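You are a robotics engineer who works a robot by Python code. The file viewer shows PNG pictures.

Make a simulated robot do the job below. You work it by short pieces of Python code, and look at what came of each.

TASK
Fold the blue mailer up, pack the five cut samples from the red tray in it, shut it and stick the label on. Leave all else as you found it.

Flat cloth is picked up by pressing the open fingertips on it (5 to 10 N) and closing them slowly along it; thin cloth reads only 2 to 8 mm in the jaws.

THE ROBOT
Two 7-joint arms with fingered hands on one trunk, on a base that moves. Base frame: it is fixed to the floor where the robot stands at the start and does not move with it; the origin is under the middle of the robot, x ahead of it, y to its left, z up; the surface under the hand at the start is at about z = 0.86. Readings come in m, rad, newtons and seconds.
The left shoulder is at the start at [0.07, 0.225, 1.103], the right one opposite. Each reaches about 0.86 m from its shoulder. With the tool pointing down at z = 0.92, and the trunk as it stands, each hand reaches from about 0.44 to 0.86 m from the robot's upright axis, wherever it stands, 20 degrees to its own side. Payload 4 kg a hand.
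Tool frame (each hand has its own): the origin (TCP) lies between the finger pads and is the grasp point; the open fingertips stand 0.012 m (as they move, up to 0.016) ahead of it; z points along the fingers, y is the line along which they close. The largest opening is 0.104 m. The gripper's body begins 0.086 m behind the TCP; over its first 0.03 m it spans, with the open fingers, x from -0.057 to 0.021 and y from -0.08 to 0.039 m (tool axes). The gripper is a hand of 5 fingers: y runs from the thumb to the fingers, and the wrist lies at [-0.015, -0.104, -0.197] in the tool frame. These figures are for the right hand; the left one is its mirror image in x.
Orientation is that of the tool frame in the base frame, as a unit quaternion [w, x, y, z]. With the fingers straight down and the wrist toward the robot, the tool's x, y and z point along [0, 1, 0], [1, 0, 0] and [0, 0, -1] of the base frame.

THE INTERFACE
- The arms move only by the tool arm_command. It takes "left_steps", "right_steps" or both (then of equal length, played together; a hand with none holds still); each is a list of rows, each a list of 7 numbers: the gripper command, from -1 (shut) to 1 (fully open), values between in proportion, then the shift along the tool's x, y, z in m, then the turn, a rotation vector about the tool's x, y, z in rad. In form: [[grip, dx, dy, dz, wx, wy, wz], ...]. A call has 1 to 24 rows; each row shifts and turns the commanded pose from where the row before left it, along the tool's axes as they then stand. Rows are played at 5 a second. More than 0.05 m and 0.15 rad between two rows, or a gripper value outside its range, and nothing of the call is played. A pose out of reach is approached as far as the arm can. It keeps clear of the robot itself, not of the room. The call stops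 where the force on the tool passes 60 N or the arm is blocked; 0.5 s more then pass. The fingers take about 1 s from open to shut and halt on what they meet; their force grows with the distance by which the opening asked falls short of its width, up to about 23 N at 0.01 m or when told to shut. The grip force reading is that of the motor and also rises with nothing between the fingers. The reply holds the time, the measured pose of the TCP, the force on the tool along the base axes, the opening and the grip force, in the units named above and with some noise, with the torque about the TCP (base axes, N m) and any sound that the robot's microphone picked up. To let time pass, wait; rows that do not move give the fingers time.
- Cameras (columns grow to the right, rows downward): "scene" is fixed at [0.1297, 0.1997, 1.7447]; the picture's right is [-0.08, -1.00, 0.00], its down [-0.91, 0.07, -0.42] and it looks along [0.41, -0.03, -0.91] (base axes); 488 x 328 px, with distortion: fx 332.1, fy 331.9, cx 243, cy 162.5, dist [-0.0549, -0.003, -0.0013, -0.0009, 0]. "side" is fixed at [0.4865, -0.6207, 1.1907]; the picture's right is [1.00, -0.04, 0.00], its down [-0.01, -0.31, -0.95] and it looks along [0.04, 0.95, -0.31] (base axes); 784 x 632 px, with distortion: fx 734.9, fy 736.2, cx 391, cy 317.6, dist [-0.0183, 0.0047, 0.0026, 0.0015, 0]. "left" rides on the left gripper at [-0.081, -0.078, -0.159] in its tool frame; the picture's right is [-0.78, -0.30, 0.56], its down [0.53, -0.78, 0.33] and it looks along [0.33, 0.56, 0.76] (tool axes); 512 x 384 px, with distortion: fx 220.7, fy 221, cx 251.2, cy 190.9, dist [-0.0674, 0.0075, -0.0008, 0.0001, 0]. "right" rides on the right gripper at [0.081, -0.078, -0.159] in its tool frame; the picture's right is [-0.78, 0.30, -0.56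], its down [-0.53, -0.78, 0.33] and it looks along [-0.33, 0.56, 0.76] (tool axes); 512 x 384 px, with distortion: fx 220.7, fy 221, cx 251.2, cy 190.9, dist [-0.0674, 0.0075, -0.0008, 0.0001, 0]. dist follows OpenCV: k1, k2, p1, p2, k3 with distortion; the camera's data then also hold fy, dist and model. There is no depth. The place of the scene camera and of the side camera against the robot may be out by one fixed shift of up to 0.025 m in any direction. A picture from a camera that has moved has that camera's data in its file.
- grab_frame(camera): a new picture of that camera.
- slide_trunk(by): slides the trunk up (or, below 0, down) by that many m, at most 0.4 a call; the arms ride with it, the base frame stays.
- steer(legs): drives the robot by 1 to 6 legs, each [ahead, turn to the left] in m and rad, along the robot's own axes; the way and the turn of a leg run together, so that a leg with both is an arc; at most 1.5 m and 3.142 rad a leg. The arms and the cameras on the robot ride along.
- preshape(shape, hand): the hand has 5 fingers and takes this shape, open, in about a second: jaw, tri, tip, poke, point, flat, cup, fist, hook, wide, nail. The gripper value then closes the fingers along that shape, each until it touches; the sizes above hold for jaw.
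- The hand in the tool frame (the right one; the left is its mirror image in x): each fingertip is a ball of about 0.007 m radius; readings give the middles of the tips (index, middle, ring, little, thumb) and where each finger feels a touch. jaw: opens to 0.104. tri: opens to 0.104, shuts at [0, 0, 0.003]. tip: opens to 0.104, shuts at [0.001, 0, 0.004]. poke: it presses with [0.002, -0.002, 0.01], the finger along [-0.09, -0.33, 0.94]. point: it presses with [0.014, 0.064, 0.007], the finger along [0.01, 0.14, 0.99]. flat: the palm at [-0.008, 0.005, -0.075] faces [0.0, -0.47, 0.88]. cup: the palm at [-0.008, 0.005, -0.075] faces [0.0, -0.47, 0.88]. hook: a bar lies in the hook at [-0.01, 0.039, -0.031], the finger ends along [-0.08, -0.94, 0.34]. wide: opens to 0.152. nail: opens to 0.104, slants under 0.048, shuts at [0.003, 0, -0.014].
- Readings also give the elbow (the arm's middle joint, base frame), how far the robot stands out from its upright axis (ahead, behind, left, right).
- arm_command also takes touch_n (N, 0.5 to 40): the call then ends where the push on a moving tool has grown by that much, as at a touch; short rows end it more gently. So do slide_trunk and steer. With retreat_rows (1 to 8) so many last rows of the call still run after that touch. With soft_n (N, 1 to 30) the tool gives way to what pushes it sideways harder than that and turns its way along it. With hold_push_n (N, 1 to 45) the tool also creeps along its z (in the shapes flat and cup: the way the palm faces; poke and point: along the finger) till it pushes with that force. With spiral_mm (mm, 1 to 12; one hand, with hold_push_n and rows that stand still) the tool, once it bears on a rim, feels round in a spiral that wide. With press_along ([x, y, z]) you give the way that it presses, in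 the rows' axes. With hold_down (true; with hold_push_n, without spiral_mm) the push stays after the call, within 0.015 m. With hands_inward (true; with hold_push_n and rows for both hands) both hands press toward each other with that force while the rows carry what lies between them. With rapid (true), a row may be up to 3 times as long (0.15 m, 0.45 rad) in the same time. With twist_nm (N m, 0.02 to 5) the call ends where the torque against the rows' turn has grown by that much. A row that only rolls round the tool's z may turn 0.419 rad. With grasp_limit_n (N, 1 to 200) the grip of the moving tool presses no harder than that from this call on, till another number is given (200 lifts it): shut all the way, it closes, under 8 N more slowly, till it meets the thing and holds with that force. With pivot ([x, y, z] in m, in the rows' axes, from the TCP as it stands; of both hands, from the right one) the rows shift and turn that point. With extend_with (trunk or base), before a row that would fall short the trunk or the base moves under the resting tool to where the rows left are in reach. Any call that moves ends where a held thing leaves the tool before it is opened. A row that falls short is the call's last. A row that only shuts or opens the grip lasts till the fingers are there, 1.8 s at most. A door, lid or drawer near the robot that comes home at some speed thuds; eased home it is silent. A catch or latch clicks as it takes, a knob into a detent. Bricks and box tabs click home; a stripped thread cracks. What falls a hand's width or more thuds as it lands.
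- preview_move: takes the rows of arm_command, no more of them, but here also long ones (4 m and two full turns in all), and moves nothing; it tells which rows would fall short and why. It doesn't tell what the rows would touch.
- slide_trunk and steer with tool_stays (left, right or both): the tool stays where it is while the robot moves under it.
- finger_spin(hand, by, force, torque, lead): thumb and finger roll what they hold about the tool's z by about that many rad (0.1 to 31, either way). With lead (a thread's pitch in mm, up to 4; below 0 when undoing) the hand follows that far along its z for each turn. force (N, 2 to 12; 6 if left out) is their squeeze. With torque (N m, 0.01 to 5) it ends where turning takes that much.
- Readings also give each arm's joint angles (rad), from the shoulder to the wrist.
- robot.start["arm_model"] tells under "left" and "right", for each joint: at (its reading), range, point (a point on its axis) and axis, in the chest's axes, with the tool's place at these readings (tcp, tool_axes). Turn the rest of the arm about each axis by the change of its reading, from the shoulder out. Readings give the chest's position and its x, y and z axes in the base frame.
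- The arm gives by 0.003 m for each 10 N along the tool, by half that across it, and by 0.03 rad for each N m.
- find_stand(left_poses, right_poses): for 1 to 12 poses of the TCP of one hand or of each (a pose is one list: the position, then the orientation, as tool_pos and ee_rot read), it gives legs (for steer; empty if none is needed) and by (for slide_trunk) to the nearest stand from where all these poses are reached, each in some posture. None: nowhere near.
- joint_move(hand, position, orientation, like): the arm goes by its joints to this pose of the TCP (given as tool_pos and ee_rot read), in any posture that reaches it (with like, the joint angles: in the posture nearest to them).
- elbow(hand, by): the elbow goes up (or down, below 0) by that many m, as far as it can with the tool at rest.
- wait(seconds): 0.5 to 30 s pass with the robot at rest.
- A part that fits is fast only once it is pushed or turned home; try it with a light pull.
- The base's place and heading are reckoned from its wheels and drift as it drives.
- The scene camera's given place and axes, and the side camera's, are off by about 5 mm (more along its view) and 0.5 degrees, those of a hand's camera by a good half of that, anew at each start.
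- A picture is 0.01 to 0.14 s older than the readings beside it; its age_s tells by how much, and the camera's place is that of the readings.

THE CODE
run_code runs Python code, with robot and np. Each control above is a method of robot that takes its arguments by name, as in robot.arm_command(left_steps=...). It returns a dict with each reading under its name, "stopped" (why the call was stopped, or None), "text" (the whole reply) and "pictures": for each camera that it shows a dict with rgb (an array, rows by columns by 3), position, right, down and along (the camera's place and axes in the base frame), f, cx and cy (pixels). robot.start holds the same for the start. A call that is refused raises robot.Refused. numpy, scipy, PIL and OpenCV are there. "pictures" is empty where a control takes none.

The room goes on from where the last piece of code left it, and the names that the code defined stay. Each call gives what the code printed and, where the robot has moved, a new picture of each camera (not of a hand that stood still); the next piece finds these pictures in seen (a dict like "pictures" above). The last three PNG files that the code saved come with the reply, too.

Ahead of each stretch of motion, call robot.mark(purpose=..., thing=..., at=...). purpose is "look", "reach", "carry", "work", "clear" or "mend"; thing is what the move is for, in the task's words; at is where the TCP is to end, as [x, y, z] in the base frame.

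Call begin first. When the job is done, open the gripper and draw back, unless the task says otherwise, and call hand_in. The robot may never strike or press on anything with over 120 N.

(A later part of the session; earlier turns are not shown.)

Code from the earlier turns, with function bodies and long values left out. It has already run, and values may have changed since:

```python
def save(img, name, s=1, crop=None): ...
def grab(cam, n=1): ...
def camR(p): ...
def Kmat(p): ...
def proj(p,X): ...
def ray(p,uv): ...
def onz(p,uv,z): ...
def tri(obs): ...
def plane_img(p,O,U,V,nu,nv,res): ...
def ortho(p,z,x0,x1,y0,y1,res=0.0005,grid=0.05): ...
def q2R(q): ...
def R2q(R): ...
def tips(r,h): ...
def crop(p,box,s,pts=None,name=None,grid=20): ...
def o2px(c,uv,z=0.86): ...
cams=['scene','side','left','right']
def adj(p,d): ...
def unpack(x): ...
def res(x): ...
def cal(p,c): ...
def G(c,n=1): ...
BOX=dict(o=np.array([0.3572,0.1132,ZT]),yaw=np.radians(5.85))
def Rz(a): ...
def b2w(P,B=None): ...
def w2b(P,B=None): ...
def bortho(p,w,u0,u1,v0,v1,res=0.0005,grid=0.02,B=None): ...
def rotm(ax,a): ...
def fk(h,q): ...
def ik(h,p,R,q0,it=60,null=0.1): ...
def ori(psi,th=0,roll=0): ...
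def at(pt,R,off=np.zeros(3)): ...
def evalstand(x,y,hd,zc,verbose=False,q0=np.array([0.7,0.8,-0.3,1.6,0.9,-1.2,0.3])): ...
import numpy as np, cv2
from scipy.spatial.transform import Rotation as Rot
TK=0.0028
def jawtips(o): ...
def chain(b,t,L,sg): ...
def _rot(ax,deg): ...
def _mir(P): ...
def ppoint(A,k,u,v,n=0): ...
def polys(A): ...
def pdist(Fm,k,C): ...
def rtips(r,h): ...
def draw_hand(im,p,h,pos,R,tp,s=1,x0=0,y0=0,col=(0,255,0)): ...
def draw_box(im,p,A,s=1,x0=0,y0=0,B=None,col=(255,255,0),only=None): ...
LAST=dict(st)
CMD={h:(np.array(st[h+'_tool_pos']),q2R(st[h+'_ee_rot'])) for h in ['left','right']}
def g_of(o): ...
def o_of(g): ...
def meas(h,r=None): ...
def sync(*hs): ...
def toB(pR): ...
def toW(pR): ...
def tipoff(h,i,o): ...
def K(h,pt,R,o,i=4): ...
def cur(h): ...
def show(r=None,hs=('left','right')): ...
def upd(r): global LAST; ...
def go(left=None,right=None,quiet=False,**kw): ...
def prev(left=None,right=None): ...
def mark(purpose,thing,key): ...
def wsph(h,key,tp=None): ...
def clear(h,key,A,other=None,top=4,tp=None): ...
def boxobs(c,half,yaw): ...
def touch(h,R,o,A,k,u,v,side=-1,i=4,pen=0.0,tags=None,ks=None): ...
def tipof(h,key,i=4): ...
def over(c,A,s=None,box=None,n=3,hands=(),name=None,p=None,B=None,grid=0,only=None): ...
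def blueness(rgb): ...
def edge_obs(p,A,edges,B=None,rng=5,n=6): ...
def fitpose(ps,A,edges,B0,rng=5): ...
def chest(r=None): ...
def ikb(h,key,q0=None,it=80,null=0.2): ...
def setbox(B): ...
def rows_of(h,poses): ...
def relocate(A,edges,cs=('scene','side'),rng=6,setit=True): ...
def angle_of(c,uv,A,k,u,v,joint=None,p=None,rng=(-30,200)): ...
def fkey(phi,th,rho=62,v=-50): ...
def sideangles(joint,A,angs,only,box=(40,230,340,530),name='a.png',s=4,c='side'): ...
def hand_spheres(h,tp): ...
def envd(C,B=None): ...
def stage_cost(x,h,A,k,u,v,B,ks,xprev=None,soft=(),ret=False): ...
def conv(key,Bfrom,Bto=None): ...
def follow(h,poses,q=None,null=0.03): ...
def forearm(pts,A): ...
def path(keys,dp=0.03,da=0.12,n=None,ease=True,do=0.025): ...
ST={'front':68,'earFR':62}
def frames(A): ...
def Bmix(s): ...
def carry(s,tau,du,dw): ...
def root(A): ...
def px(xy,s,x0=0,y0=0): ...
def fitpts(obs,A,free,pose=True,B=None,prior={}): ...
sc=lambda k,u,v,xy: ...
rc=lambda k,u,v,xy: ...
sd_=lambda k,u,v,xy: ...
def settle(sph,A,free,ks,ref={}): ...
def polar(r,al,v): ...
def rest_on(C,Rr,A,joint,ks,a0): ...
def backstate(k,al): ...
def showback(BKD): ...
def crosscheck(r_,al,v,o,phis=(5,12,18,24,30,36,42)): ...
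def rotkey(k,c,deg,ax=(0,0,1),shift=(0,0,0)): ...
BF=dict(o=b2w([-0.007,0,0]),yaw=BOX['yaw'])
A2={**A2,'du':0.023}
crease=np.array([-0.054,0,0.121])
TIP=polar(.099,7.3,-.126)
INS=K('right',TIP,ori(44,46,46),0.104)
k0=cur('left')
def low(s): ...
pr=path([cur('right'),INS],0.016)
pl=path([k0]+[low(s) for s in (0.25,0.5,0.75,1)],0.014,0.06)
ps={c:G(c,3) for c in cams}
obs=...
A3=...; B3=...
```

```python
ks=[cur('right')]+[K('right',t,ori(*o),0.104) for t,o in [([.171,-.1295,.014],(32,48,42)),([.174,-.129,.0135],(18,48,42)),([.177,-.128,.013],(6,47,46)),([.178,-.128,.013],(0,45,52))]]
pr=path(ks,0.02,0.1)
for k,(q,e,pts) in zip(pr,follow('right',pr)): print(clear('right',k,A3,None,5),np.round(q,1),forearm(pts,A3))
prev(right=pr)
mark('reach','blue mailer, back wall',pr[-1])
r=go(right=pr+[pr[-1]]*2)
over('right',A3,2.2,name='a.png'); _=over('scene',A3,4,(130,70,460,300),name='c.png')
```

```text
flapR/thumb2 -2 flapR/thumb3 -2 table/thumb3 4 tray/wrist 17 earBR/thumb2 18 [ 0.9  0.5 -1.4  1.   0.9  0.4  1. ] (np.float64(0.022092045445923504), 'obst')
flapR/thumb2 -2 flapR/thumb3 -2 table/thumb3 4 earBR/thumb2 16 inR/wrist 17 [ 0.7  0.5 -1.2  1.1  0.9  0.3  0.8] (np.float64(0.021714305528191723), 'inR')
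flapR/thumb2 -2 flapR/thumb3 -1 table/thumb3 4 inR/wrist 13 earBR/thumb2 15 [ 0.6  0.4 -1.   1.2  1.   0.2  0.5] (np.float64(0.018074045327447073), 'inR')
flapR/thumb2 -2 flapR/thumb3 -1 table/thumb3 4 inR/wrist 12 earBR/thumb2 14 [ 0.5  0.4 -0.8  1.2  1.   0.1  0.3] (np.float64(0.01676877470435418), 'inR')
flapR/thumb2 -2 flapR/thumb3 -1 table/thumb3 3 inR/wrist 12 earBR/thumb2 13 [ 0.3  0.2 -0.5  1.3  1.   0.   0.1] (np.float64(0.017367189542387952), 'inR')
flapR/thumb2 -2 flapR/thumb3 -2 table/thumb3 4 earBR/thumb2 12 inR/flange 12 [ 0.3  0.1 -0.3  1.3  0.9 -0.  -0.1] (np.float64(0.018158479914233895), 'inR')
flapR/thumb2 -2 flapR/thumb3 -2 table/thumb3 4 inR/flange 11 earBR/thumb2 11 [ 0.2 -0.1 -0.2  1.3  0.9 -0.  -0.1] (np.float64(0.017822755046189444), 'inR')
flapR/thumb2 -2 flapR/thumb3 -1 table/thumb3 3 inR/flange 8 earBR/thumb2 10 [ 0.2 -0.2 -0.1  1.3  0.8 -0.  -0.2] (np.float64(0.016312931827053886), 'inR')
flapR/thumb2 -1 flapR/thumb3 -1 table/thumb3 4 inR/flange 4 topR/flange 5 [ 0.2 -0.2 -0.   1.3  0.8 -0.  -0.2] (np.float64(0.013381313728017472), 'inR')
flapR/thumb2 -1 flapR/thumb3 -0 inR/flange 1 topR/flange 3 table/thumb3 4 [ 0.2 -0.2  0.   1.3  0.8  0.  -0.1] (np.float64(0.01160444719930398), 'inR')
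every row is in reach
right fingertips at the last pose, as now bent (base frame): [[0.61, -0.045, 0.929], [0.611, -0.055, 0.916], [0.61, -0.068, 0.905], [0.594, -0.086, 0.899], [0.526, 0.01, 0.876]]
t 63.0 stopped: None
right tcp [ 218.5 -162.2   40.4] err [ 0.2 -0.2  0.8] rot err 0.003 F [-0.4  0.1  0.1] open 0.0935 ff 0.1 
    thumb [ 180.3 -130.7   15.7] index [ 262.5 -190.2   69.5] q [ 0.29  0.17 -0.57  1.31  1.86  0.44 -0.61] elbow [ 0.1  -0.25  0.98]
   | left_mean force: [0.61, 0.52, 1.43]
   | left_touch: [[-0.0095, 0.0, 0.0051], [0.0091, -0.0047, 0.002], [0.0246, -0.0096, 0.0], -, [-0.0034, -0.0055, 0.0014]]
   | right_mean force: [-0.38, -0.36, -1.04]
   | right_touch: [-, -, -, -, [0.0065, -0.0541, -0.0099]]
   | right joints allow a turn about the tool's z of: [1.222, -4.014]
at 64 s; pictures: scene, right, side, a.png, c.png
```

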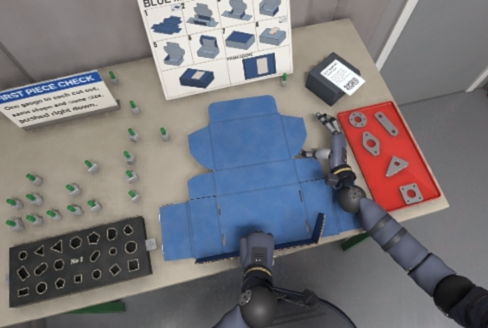

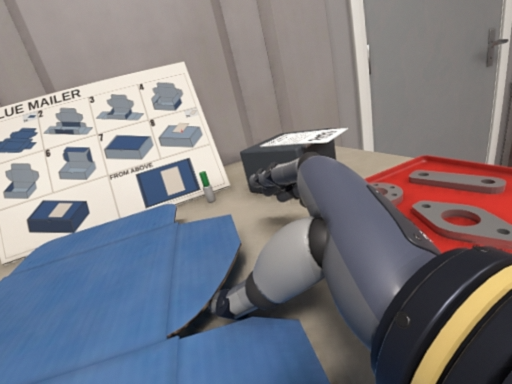

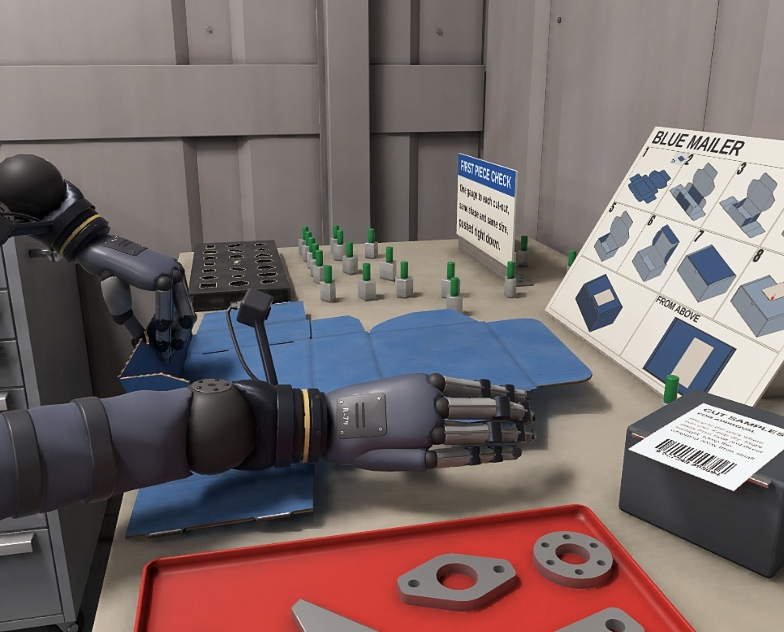

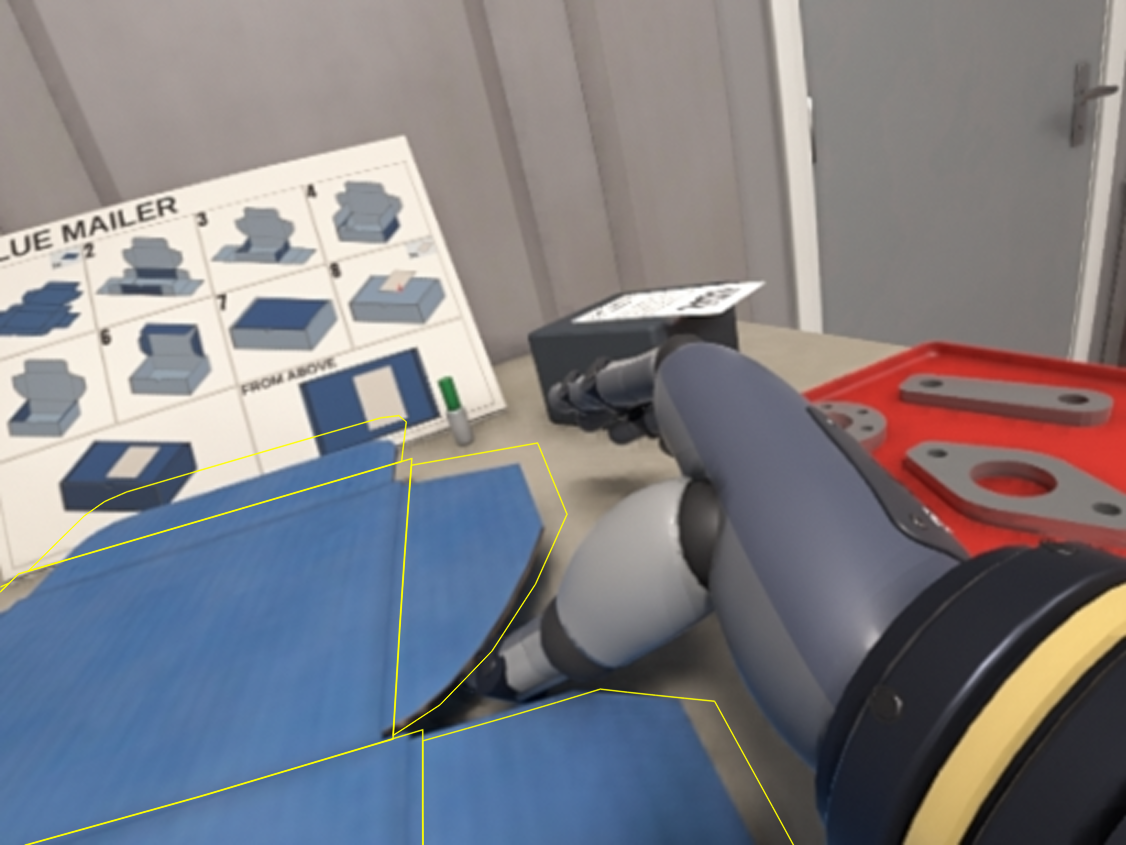

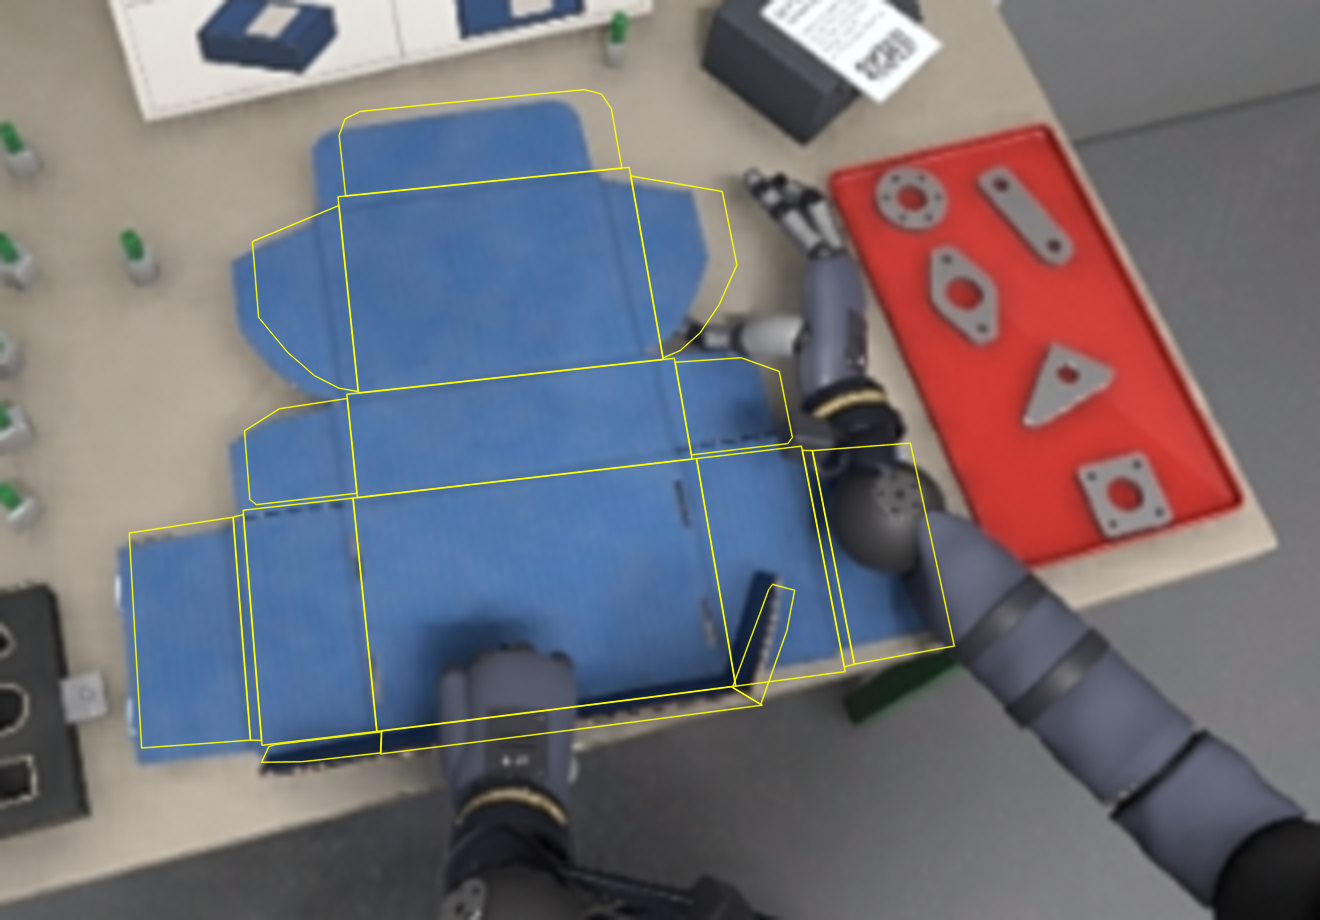

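```python
ps={c:G(c,3) for c in cams}
obs=[sc('inL',70,268.5,(120,549)),sc('inL',-70,268.5,(138,763)),sc('flapL',271,171,(232,263)),sc('flapR',271,-171,(691,191)),sc('flapR',213,-171,(709,259)),sc('earBL',132,187,(230,444)),sc('base',77,-118,(678,452)),
 rc('lid',150,-107,(383,734)),rc('flapR',271,-171,(520,464)),rc('flapR',213,-171,(543,528)),rc('earBR',132,-187,(681,701)),(ps['side'],'inR',-70,-268.5,np.array([127,532])),(ps['side'],'inR',70,-268.5,np.array([313,508.5])),(ps['side'],'inL',70,268.5,np.array([310,301.5])),(ps['side'],'tuck',361,-96,np.array([590,375]))]
A4,B4=fitpts(obs,{**A3,'flapR':3},['tau','dw','roll','back','lid','flapR'],prior=dict(back=(0,1),lid=(0,1),dw=(0.002,0.001),flapR=(2,2)))
setbox(B4)
t=w2b(tips(LAST,'right'))[4]; print(t,pdist(frames(A4),'flapR',t[None])[1],tipof('right',cur('right')))
print(toB(meas('left'))[0], Rot.from_matrix(toB(meas('left'))[1]@ori(0,0).T).as_rotvec(degrees=True),cur('left')[0])
print(ppoint(A4,'base',-28,30),ppoint(A4,'inL',70,268),ppoint(A4,'tuck',366,80))
over('right',A4,5,(120,190,360,384),name='a.png',p=ps['right'],hands=['right']); _=over('scene',A4,4,(130,70,460,300),name='c.png',p=ps['scene'])
```

```text
{'tau': -4.3, 'dw': 0.0035, 'roll': -0.3, 'back': -0.0, 'lid': 0.9, 'flapR': 1.7} o [0.3466 0.137  0.8603] yaw 4.39 res [ 1.2 -1.4  1.2 -2.   1.4 -2.3  1.7 -1.   1.5 -0.2  1.5 -1.2  1.5 -1.1 -1.3  1.2 -2.1  0.  -0.9  0.9 -6.2 -5.5 -2.5  1.8 -1.   0.6 -4.3  2.9  5.4  0.4 -0.   0.9  1.5
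 -0.1]
[ 0.1699 -0.1399  0.0157] [[ 0.1699 -0.1396 -0.0084]] [ 0.1677 -0.1371  0.013 ]
[-0.0901  0.0226  0.0411] [  0.5949  -9.9493 -12.7456] [-0.0916  0.0231  0.043 ]
[-0.0281  0.03    0.0085] [0.0695 0.268  0.0165] [0.3645 0.08   0.0411]
at 67 s; pictures: a.png, c.png
```

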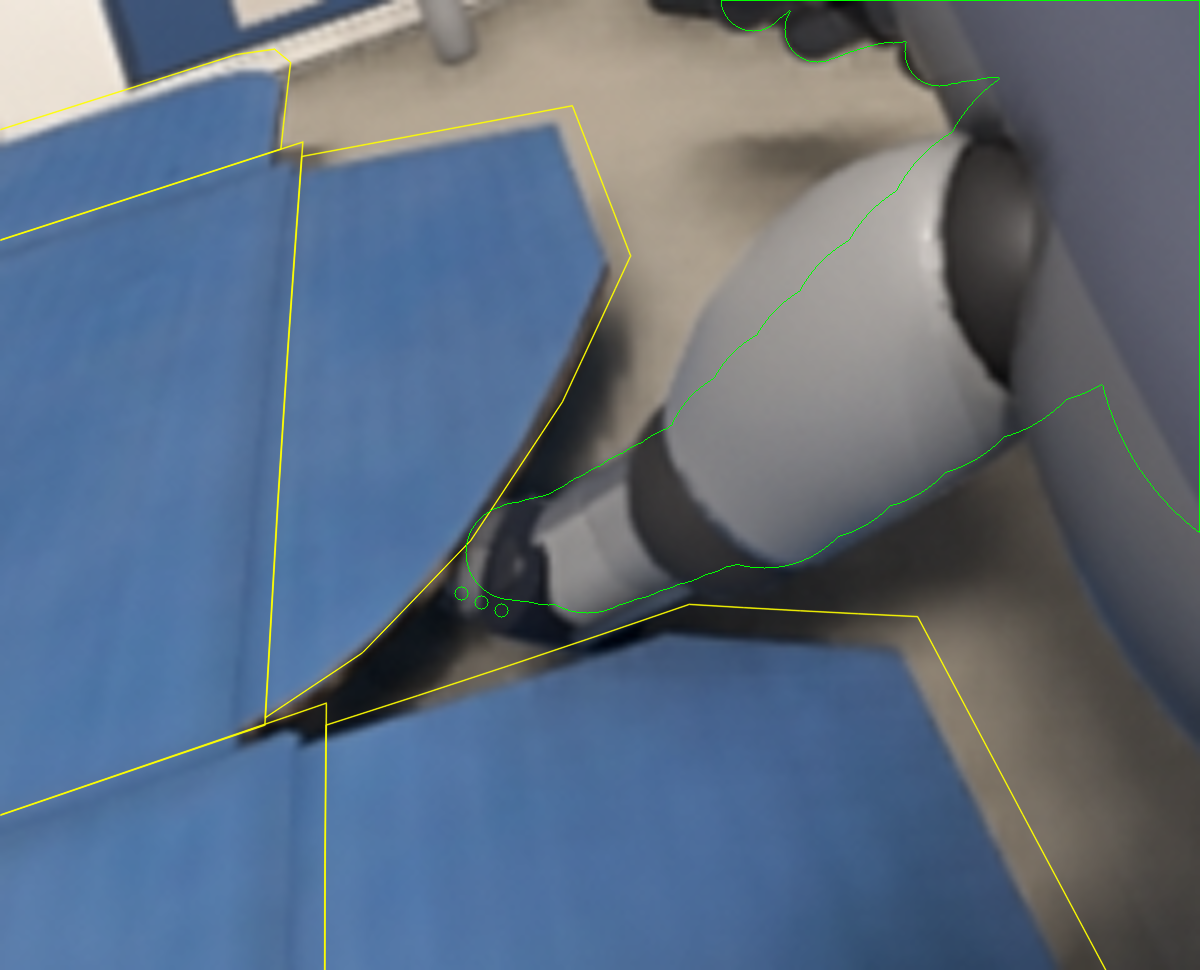

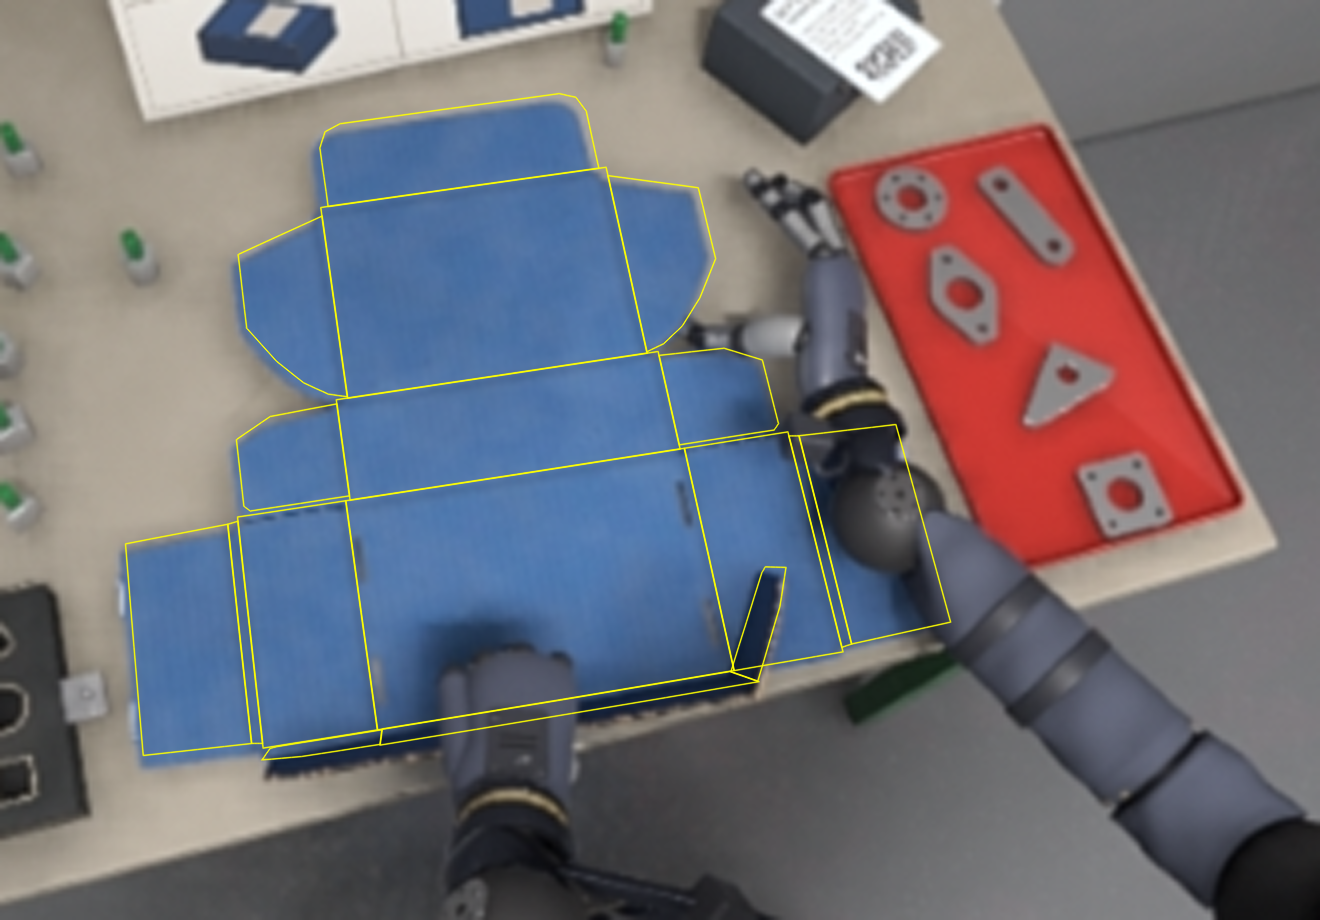

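```python
obs2=obs[:10]+obs[11:13]
A4,B4=fitpts(obs2,{**A3,'flapR':3,'tau':-5},['tau','dw','roll','back','lid','flapR'],prior=dict(back=(0,1),lid=(0,1),dw=(0.002,0.001),flapR=(2,2)))
setbox(B4)
t=w2b(tips(LAST,'right'))[4]; L=pdist(frames(A4),'flapR',t[None])[1][0]; print(t,L)
k=cur('left'); mark('work','blue mailer, hold it down',k)
r=go(left=[k]*4,hold_push_n=10,hold_down=True)
k=cur('right'); d=np.array([0.176,-0.127])-L[:2]; print(d)
d=d*min(1,0.018/np.linalg.norm(d))
k2=(k[0]+[d[0],d[1],-0.001],k[1],k[2]); print(clear('right',k2,A4,None,6))
mark('reach','blue mailer, back wall',k2)
r=go(right=path([k,k2],n=4)+[k2]*2)
over('right',A4,5,(120,190,360,384),name='a.png',hands=['right']); _=over('scene',A4,4,(130,70,460,300),name='c.png')
```

```text
{'tau': -4.0, 'dw': 0.0022, 'roll': -1.0, 'back': 0.4, 'lid': -0.0, 'flapR': 2.3} o [0.347  0.1361 0.8603] yaw 4.64 res [ 2.  -0.7  2.1 -1.6  1.6 -1.3  1.4 -1.1  1.4 -0.5  1.9 -0.6  1.6 -1.3 -0.4  0.6 -2.2  0.6 -1.1  0.6 -1.4  0.5  0.8 -0.4  0.4 -0.   0.2  0.1]
[ 0.1689 -0.1397  0.0157] [ 0.1691 -0.1392 -0.008 ]
t 68.0 stopped: None
left tcp [-89.9  23.7  40.6] err [0. 0. 0.] rot err 0.000 F [-3.8  1.4  9.7] open 0.0002 ff 15.0 
    thumb [-100.3   25.7   37.2] index [-87.9  18.7  37.2] q [-0.07  0.62 -0.71  2.36 -0.13 -1.22  0.72] elbow [-0.09  0.41  1.01]
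   | left_mean force: [-2.3, 0.84, 7.87]
   | left_still pressing with: 10
   | left_touch: [[-0.006, -0.0005, 0.0051], -, -, -, [0.0016, -0.0075, 0.002]]
   | right_mean force: [0.29, -0.32, -0.61]
   | right_touch: [-, -, -, -, [0.0083, -0.0539, -0.004]]
   | left joints allow a turn about the tool's z of: [5.236, -1.396]
[0.0069 0.0122]
flapR/thumb3 -7 flapR/thumb2 -4 inR/flange 2 table/thumb3 3 topR/flange 4 outR/flange 5
t 69.5 stopped: None
right tcp [ 210.8 -160.3   39.5] err [-1.6 -0.   0.9] rot err 0.005 F [ 1.  -1.6 -0.4] open 0.0922 ff 0.0 
    thumb [ 174.3 -128.    15.4] index [ 253.4 -189.9   68.9] q [ 0.31  0.14 -0.58  1.26  1.83  0.45 -0.59] elbow [ 0.11 -0.24  0.98]
   | left_mean force: [-1.4, 1.17, 9.4]
   | left_still pressing with: 10
   | left_touch: [[-0.006, -0.0008, 0.0054], -, -, -, [0.0014, -0.0077, 0.0027]]
   | right_mean force: [1.05, -1.96, -0.69]
   | right_touch: [-, -, -, -, [0.0057, -0.0526, -0.0068]]
   | right joints allow a turn about the tool's z of: [1.047, -4.014]
at 70 s; pictures: scene, right, side, a.png, c.png
```

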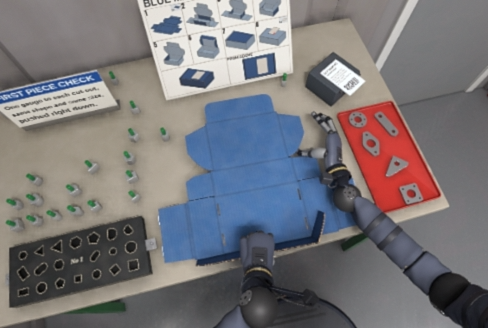

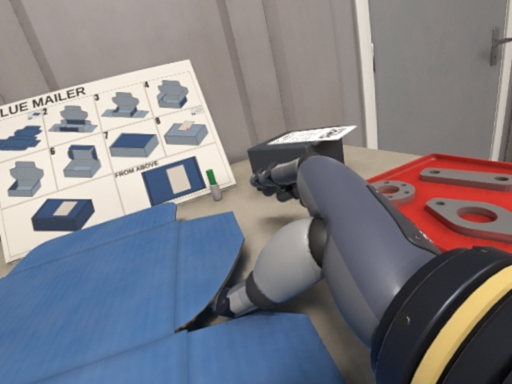

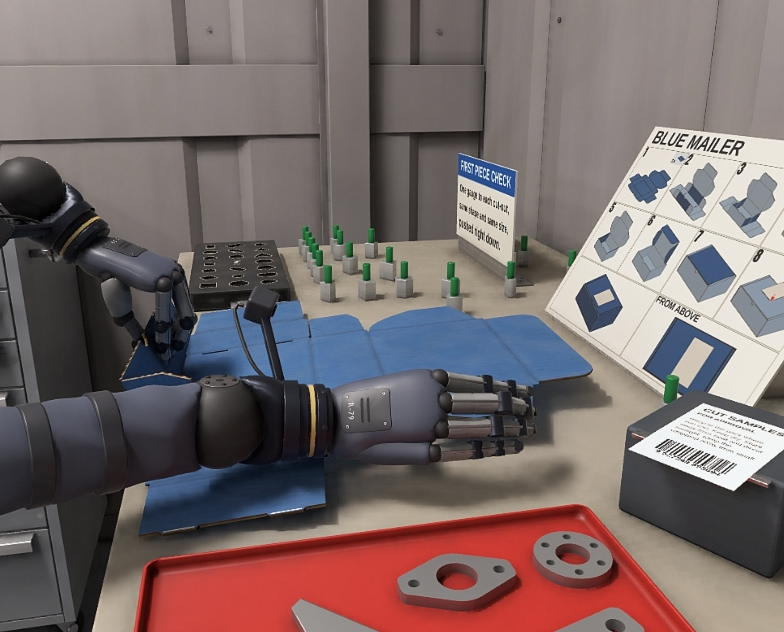

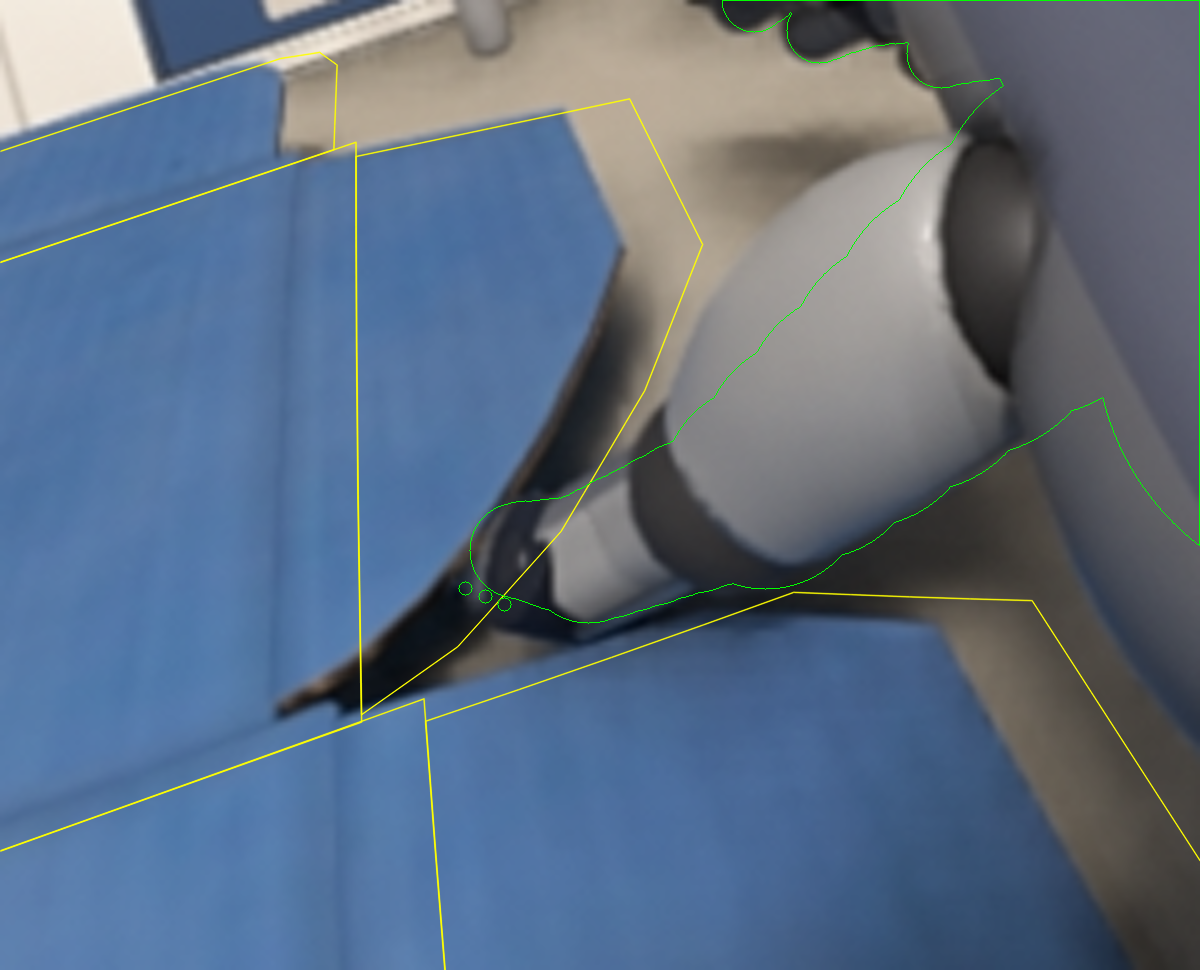

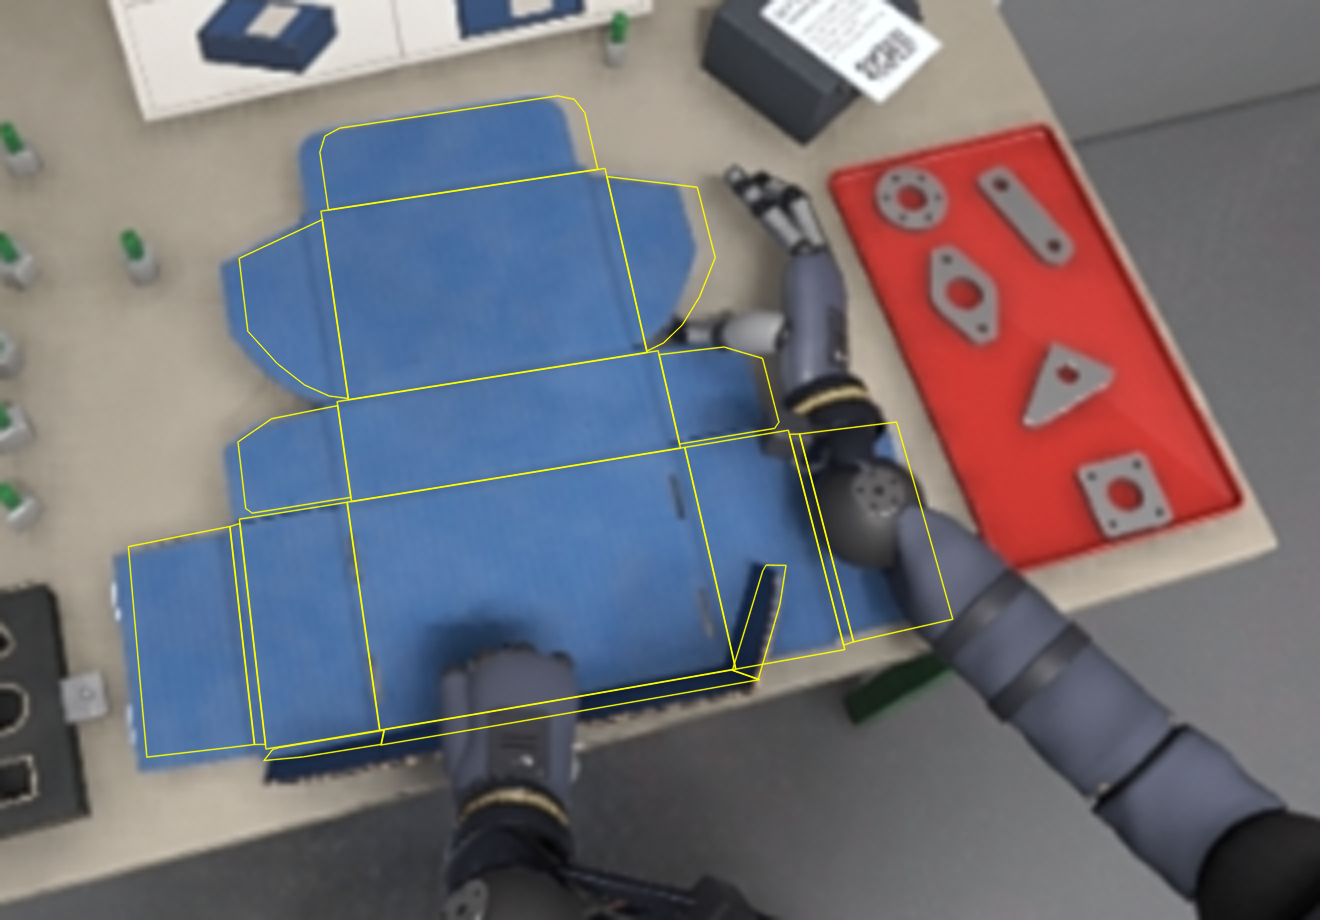

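```python
ps={c:G(c,3) for c in cams}
obs=[sc('inL',70,268.5,(114,555)),sc('inL',-70,268.5,(139,771)),sc('flapL',271,171,(220,266)),sc('flapR',271,-171,(678,185)),sc('flapR',213,-171,(696,253)),sc('earBL',132,187,(222,450)),sc('base',77,-118,(673,447)),
 (ps['side'],'inR',-70,-268.5,np.array([138,530])),(ps['side'],'inR',70,-268.5,np.array([325,503])),(ps['side'],'inL',70,268.5,np.array([306,302]))]
A5,B5=fitpts(obs,{**A4},['tau','roll'],prior=dict(tau=(-4.5,0.7),roll=(-1,1)))
setbox(B5); sync('left'); CMD['left']=(CMD['left'][0]+[0.001,0,-0.004],CMD['left'][1])
k0=cur('left')
HOLD2=K('left',[-0.027,0.028,TK+0.008],ori(-4,-2),0.104,0)
H2a=(HOLD2[0]+[0,0,0.011],HOLD2[1],0.104)
k1=(k0[0]+[0,0,0.003],k0[1],0.04)
pl=[k1]+path([k1,H2a],n=6)
for k in pl: print(clear('left',k,{**A5,'front':72},None,3))
mark('reach','blue mailer, hold the base down',HOLD2)
r=go(left=pl+[pl[-1]],grasp_limit_n=200)
show(r,['right'])
```

```text
{'tau': -4.4, 'roll': -0.4} o [0.3476 0.1433 0.8603] yaw 6.06 res [ 0.  -0.  -0.3 -1.2 -0.2 -0.9 -0.2 -0.5  0.1  0.1  0.1 -0.7 -0.7 -0.8  0.5  0.3 -1.2 -0.1 -4.6  2.1  0.2  0.6]
front/thumb3 16 front/thumb2 18 table/thumb3 23
front/thumb3 19 front/thumb2 19 base/middle3 22
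base/middle3 19 front/thumb2 21 table/thumb3 25
base/middle3 15 front/thumb2 21 table/middle3 22
base/middle3 10 table/middle3 19 front/thumb2 20
base/middle3 6 table/middle3 14 front/thumb1 15
base/middle3 3 front/thumb1 10 table/middle3 12
t 75.3 stopped: None
left tcp [-85.6  40.6  25.6] err [-0.3  2.5 -1.3] rot err 0.013 F [0.1 0.1 0.2] open 0.103 ff 0.2 
    thumb [-144.2   44.8   26.2] index [-31.2  30.7  19. ] q [ 0.01  0.54 -0.64  2.29  0.03 -1.49  0.74] elbow [-0.06  0.39  1.  ]
   | right_touch: [-, -, -, -, [0.0078, -0.0539, -0.0059]]
   | left joints allow a turn about the tool's z of: [4.538, -1.222]
t 75.3 stopped: None
right tcp [ 206.  -172.4   38.2] err [-1.1  0.2 -0.4] rot err 0.002 F [-0.3  0.2  0. ] open 0.0937 ff 0.1 
    thumb [ 170.1 -138.2   14.9] index [ 247.8 -203.3   67.4] q [ 0.31  0.13 -0.58  1.26  1.83  0.45 -0.59] elbow [ 0.1  -0.24  0.98]
   | right_touch: [-, -, -, -, [0.0078, -0.0539, -0.0059]]
   | left joints allow a turn about the tool's z of: [4.538, -1.222]
at 75 s; pictures: scene, left, side
```

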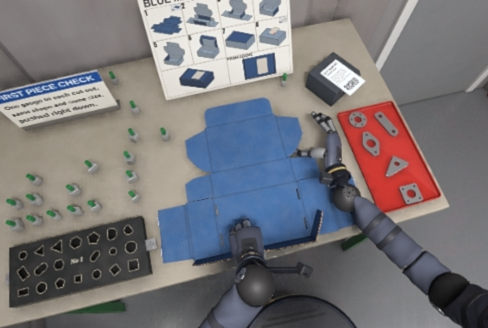

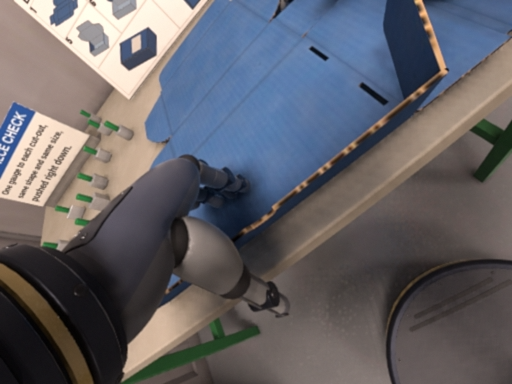

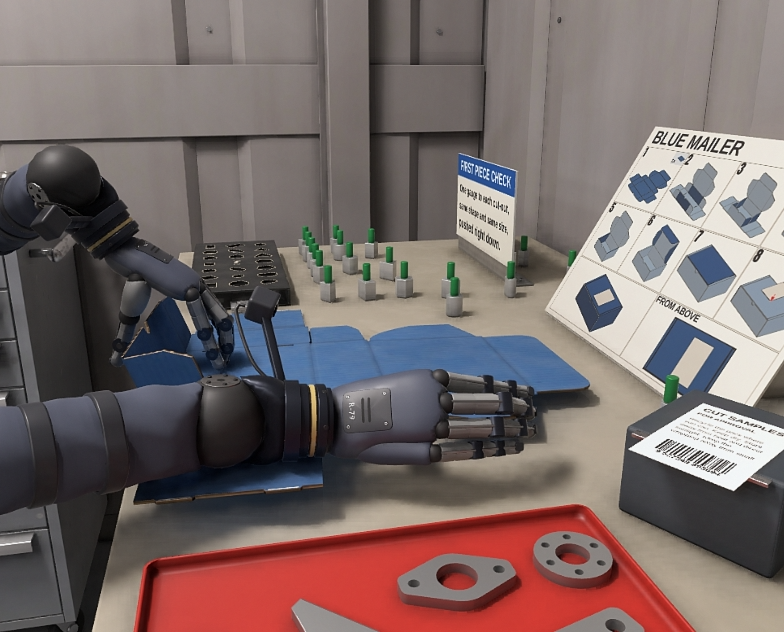

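```python
k=cur('left'); mark('work','blue mailer, hold the base down',HOLD2)
r=go(left=[k]*7,hold_push_n=24,hold_down=True); show(r,['right'])
ps={c:G(c,3) for c in cams}
A6={**ST,'front':72,'back':12,'flapR':3}
over('right',A6,2.2,name='a.png',p=ps['right']); over('left',A6,2.2,name='b.png',p=ps['left']); _=over('scene',A6,4,(130,70,460,300),name='c.png',p=ps['scene'])
```

```text
t 77.2 stopped: None
left tcp [-86.   40.2  13. ] err [0. 0. 0.] rot err 0.000 F [-4.7  2.2 24.2] open 0.0986 ff 0.1 
    thumb [-146.4   45.1   10.1] index [-28.9  30.6  10.6] q [-0.04  0.55 -0.65  2.26 -0.05 -1.38  0.77] elbow [-0.08  0.39  1.  ]
   | left_mean force: [-2.47, 0.63, 13.51]
   | left_still pressing with: 24
   | left_touch: [-, [0.0084, 0.061, 0.0106], -, -, -]
   | right_mean force: [0.34, -0.86, -1.91]
   | right_touch: [-, -, -, -, [0.006, -0.0549, 0.0031]]
   | left joints allow a turn about the tool's z of: [4.538, -1.222]
t 77.2 stopped: None
right tcp [ 204.5 -173.6   40.7] err [-2.5 -0.9  2.1] rot err 0.007 F [ 0.1 -1.5 -2.9] open 0.0941 ff 0.0 
    thumb [ 168.2 -139.1   16.3] index [ 246.3 -204.3   70.2] q [ 0.31  0.13 -0.58  1.26  1.82  0.45 -0.59] elbow [ 0.11 -0.24  0.98]
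   | left_mean force: [-2.47, 0.63, 13.51]
   | left_still pressing with: 24
   | left_touch: [-, [0.0084, 0.061, 0.0106], -, -, -]
   | right_mean force: [0.34, -0.86, -1.91]
   | right_touch: [-, -, -, -, [0.006, -0.0549, 0.0031]]
   | left joints allow a turn about the tool's z of: [4.538, -1.222]
at 78 s; pictures: scene, left, side, a.png, b.png, c.png
```

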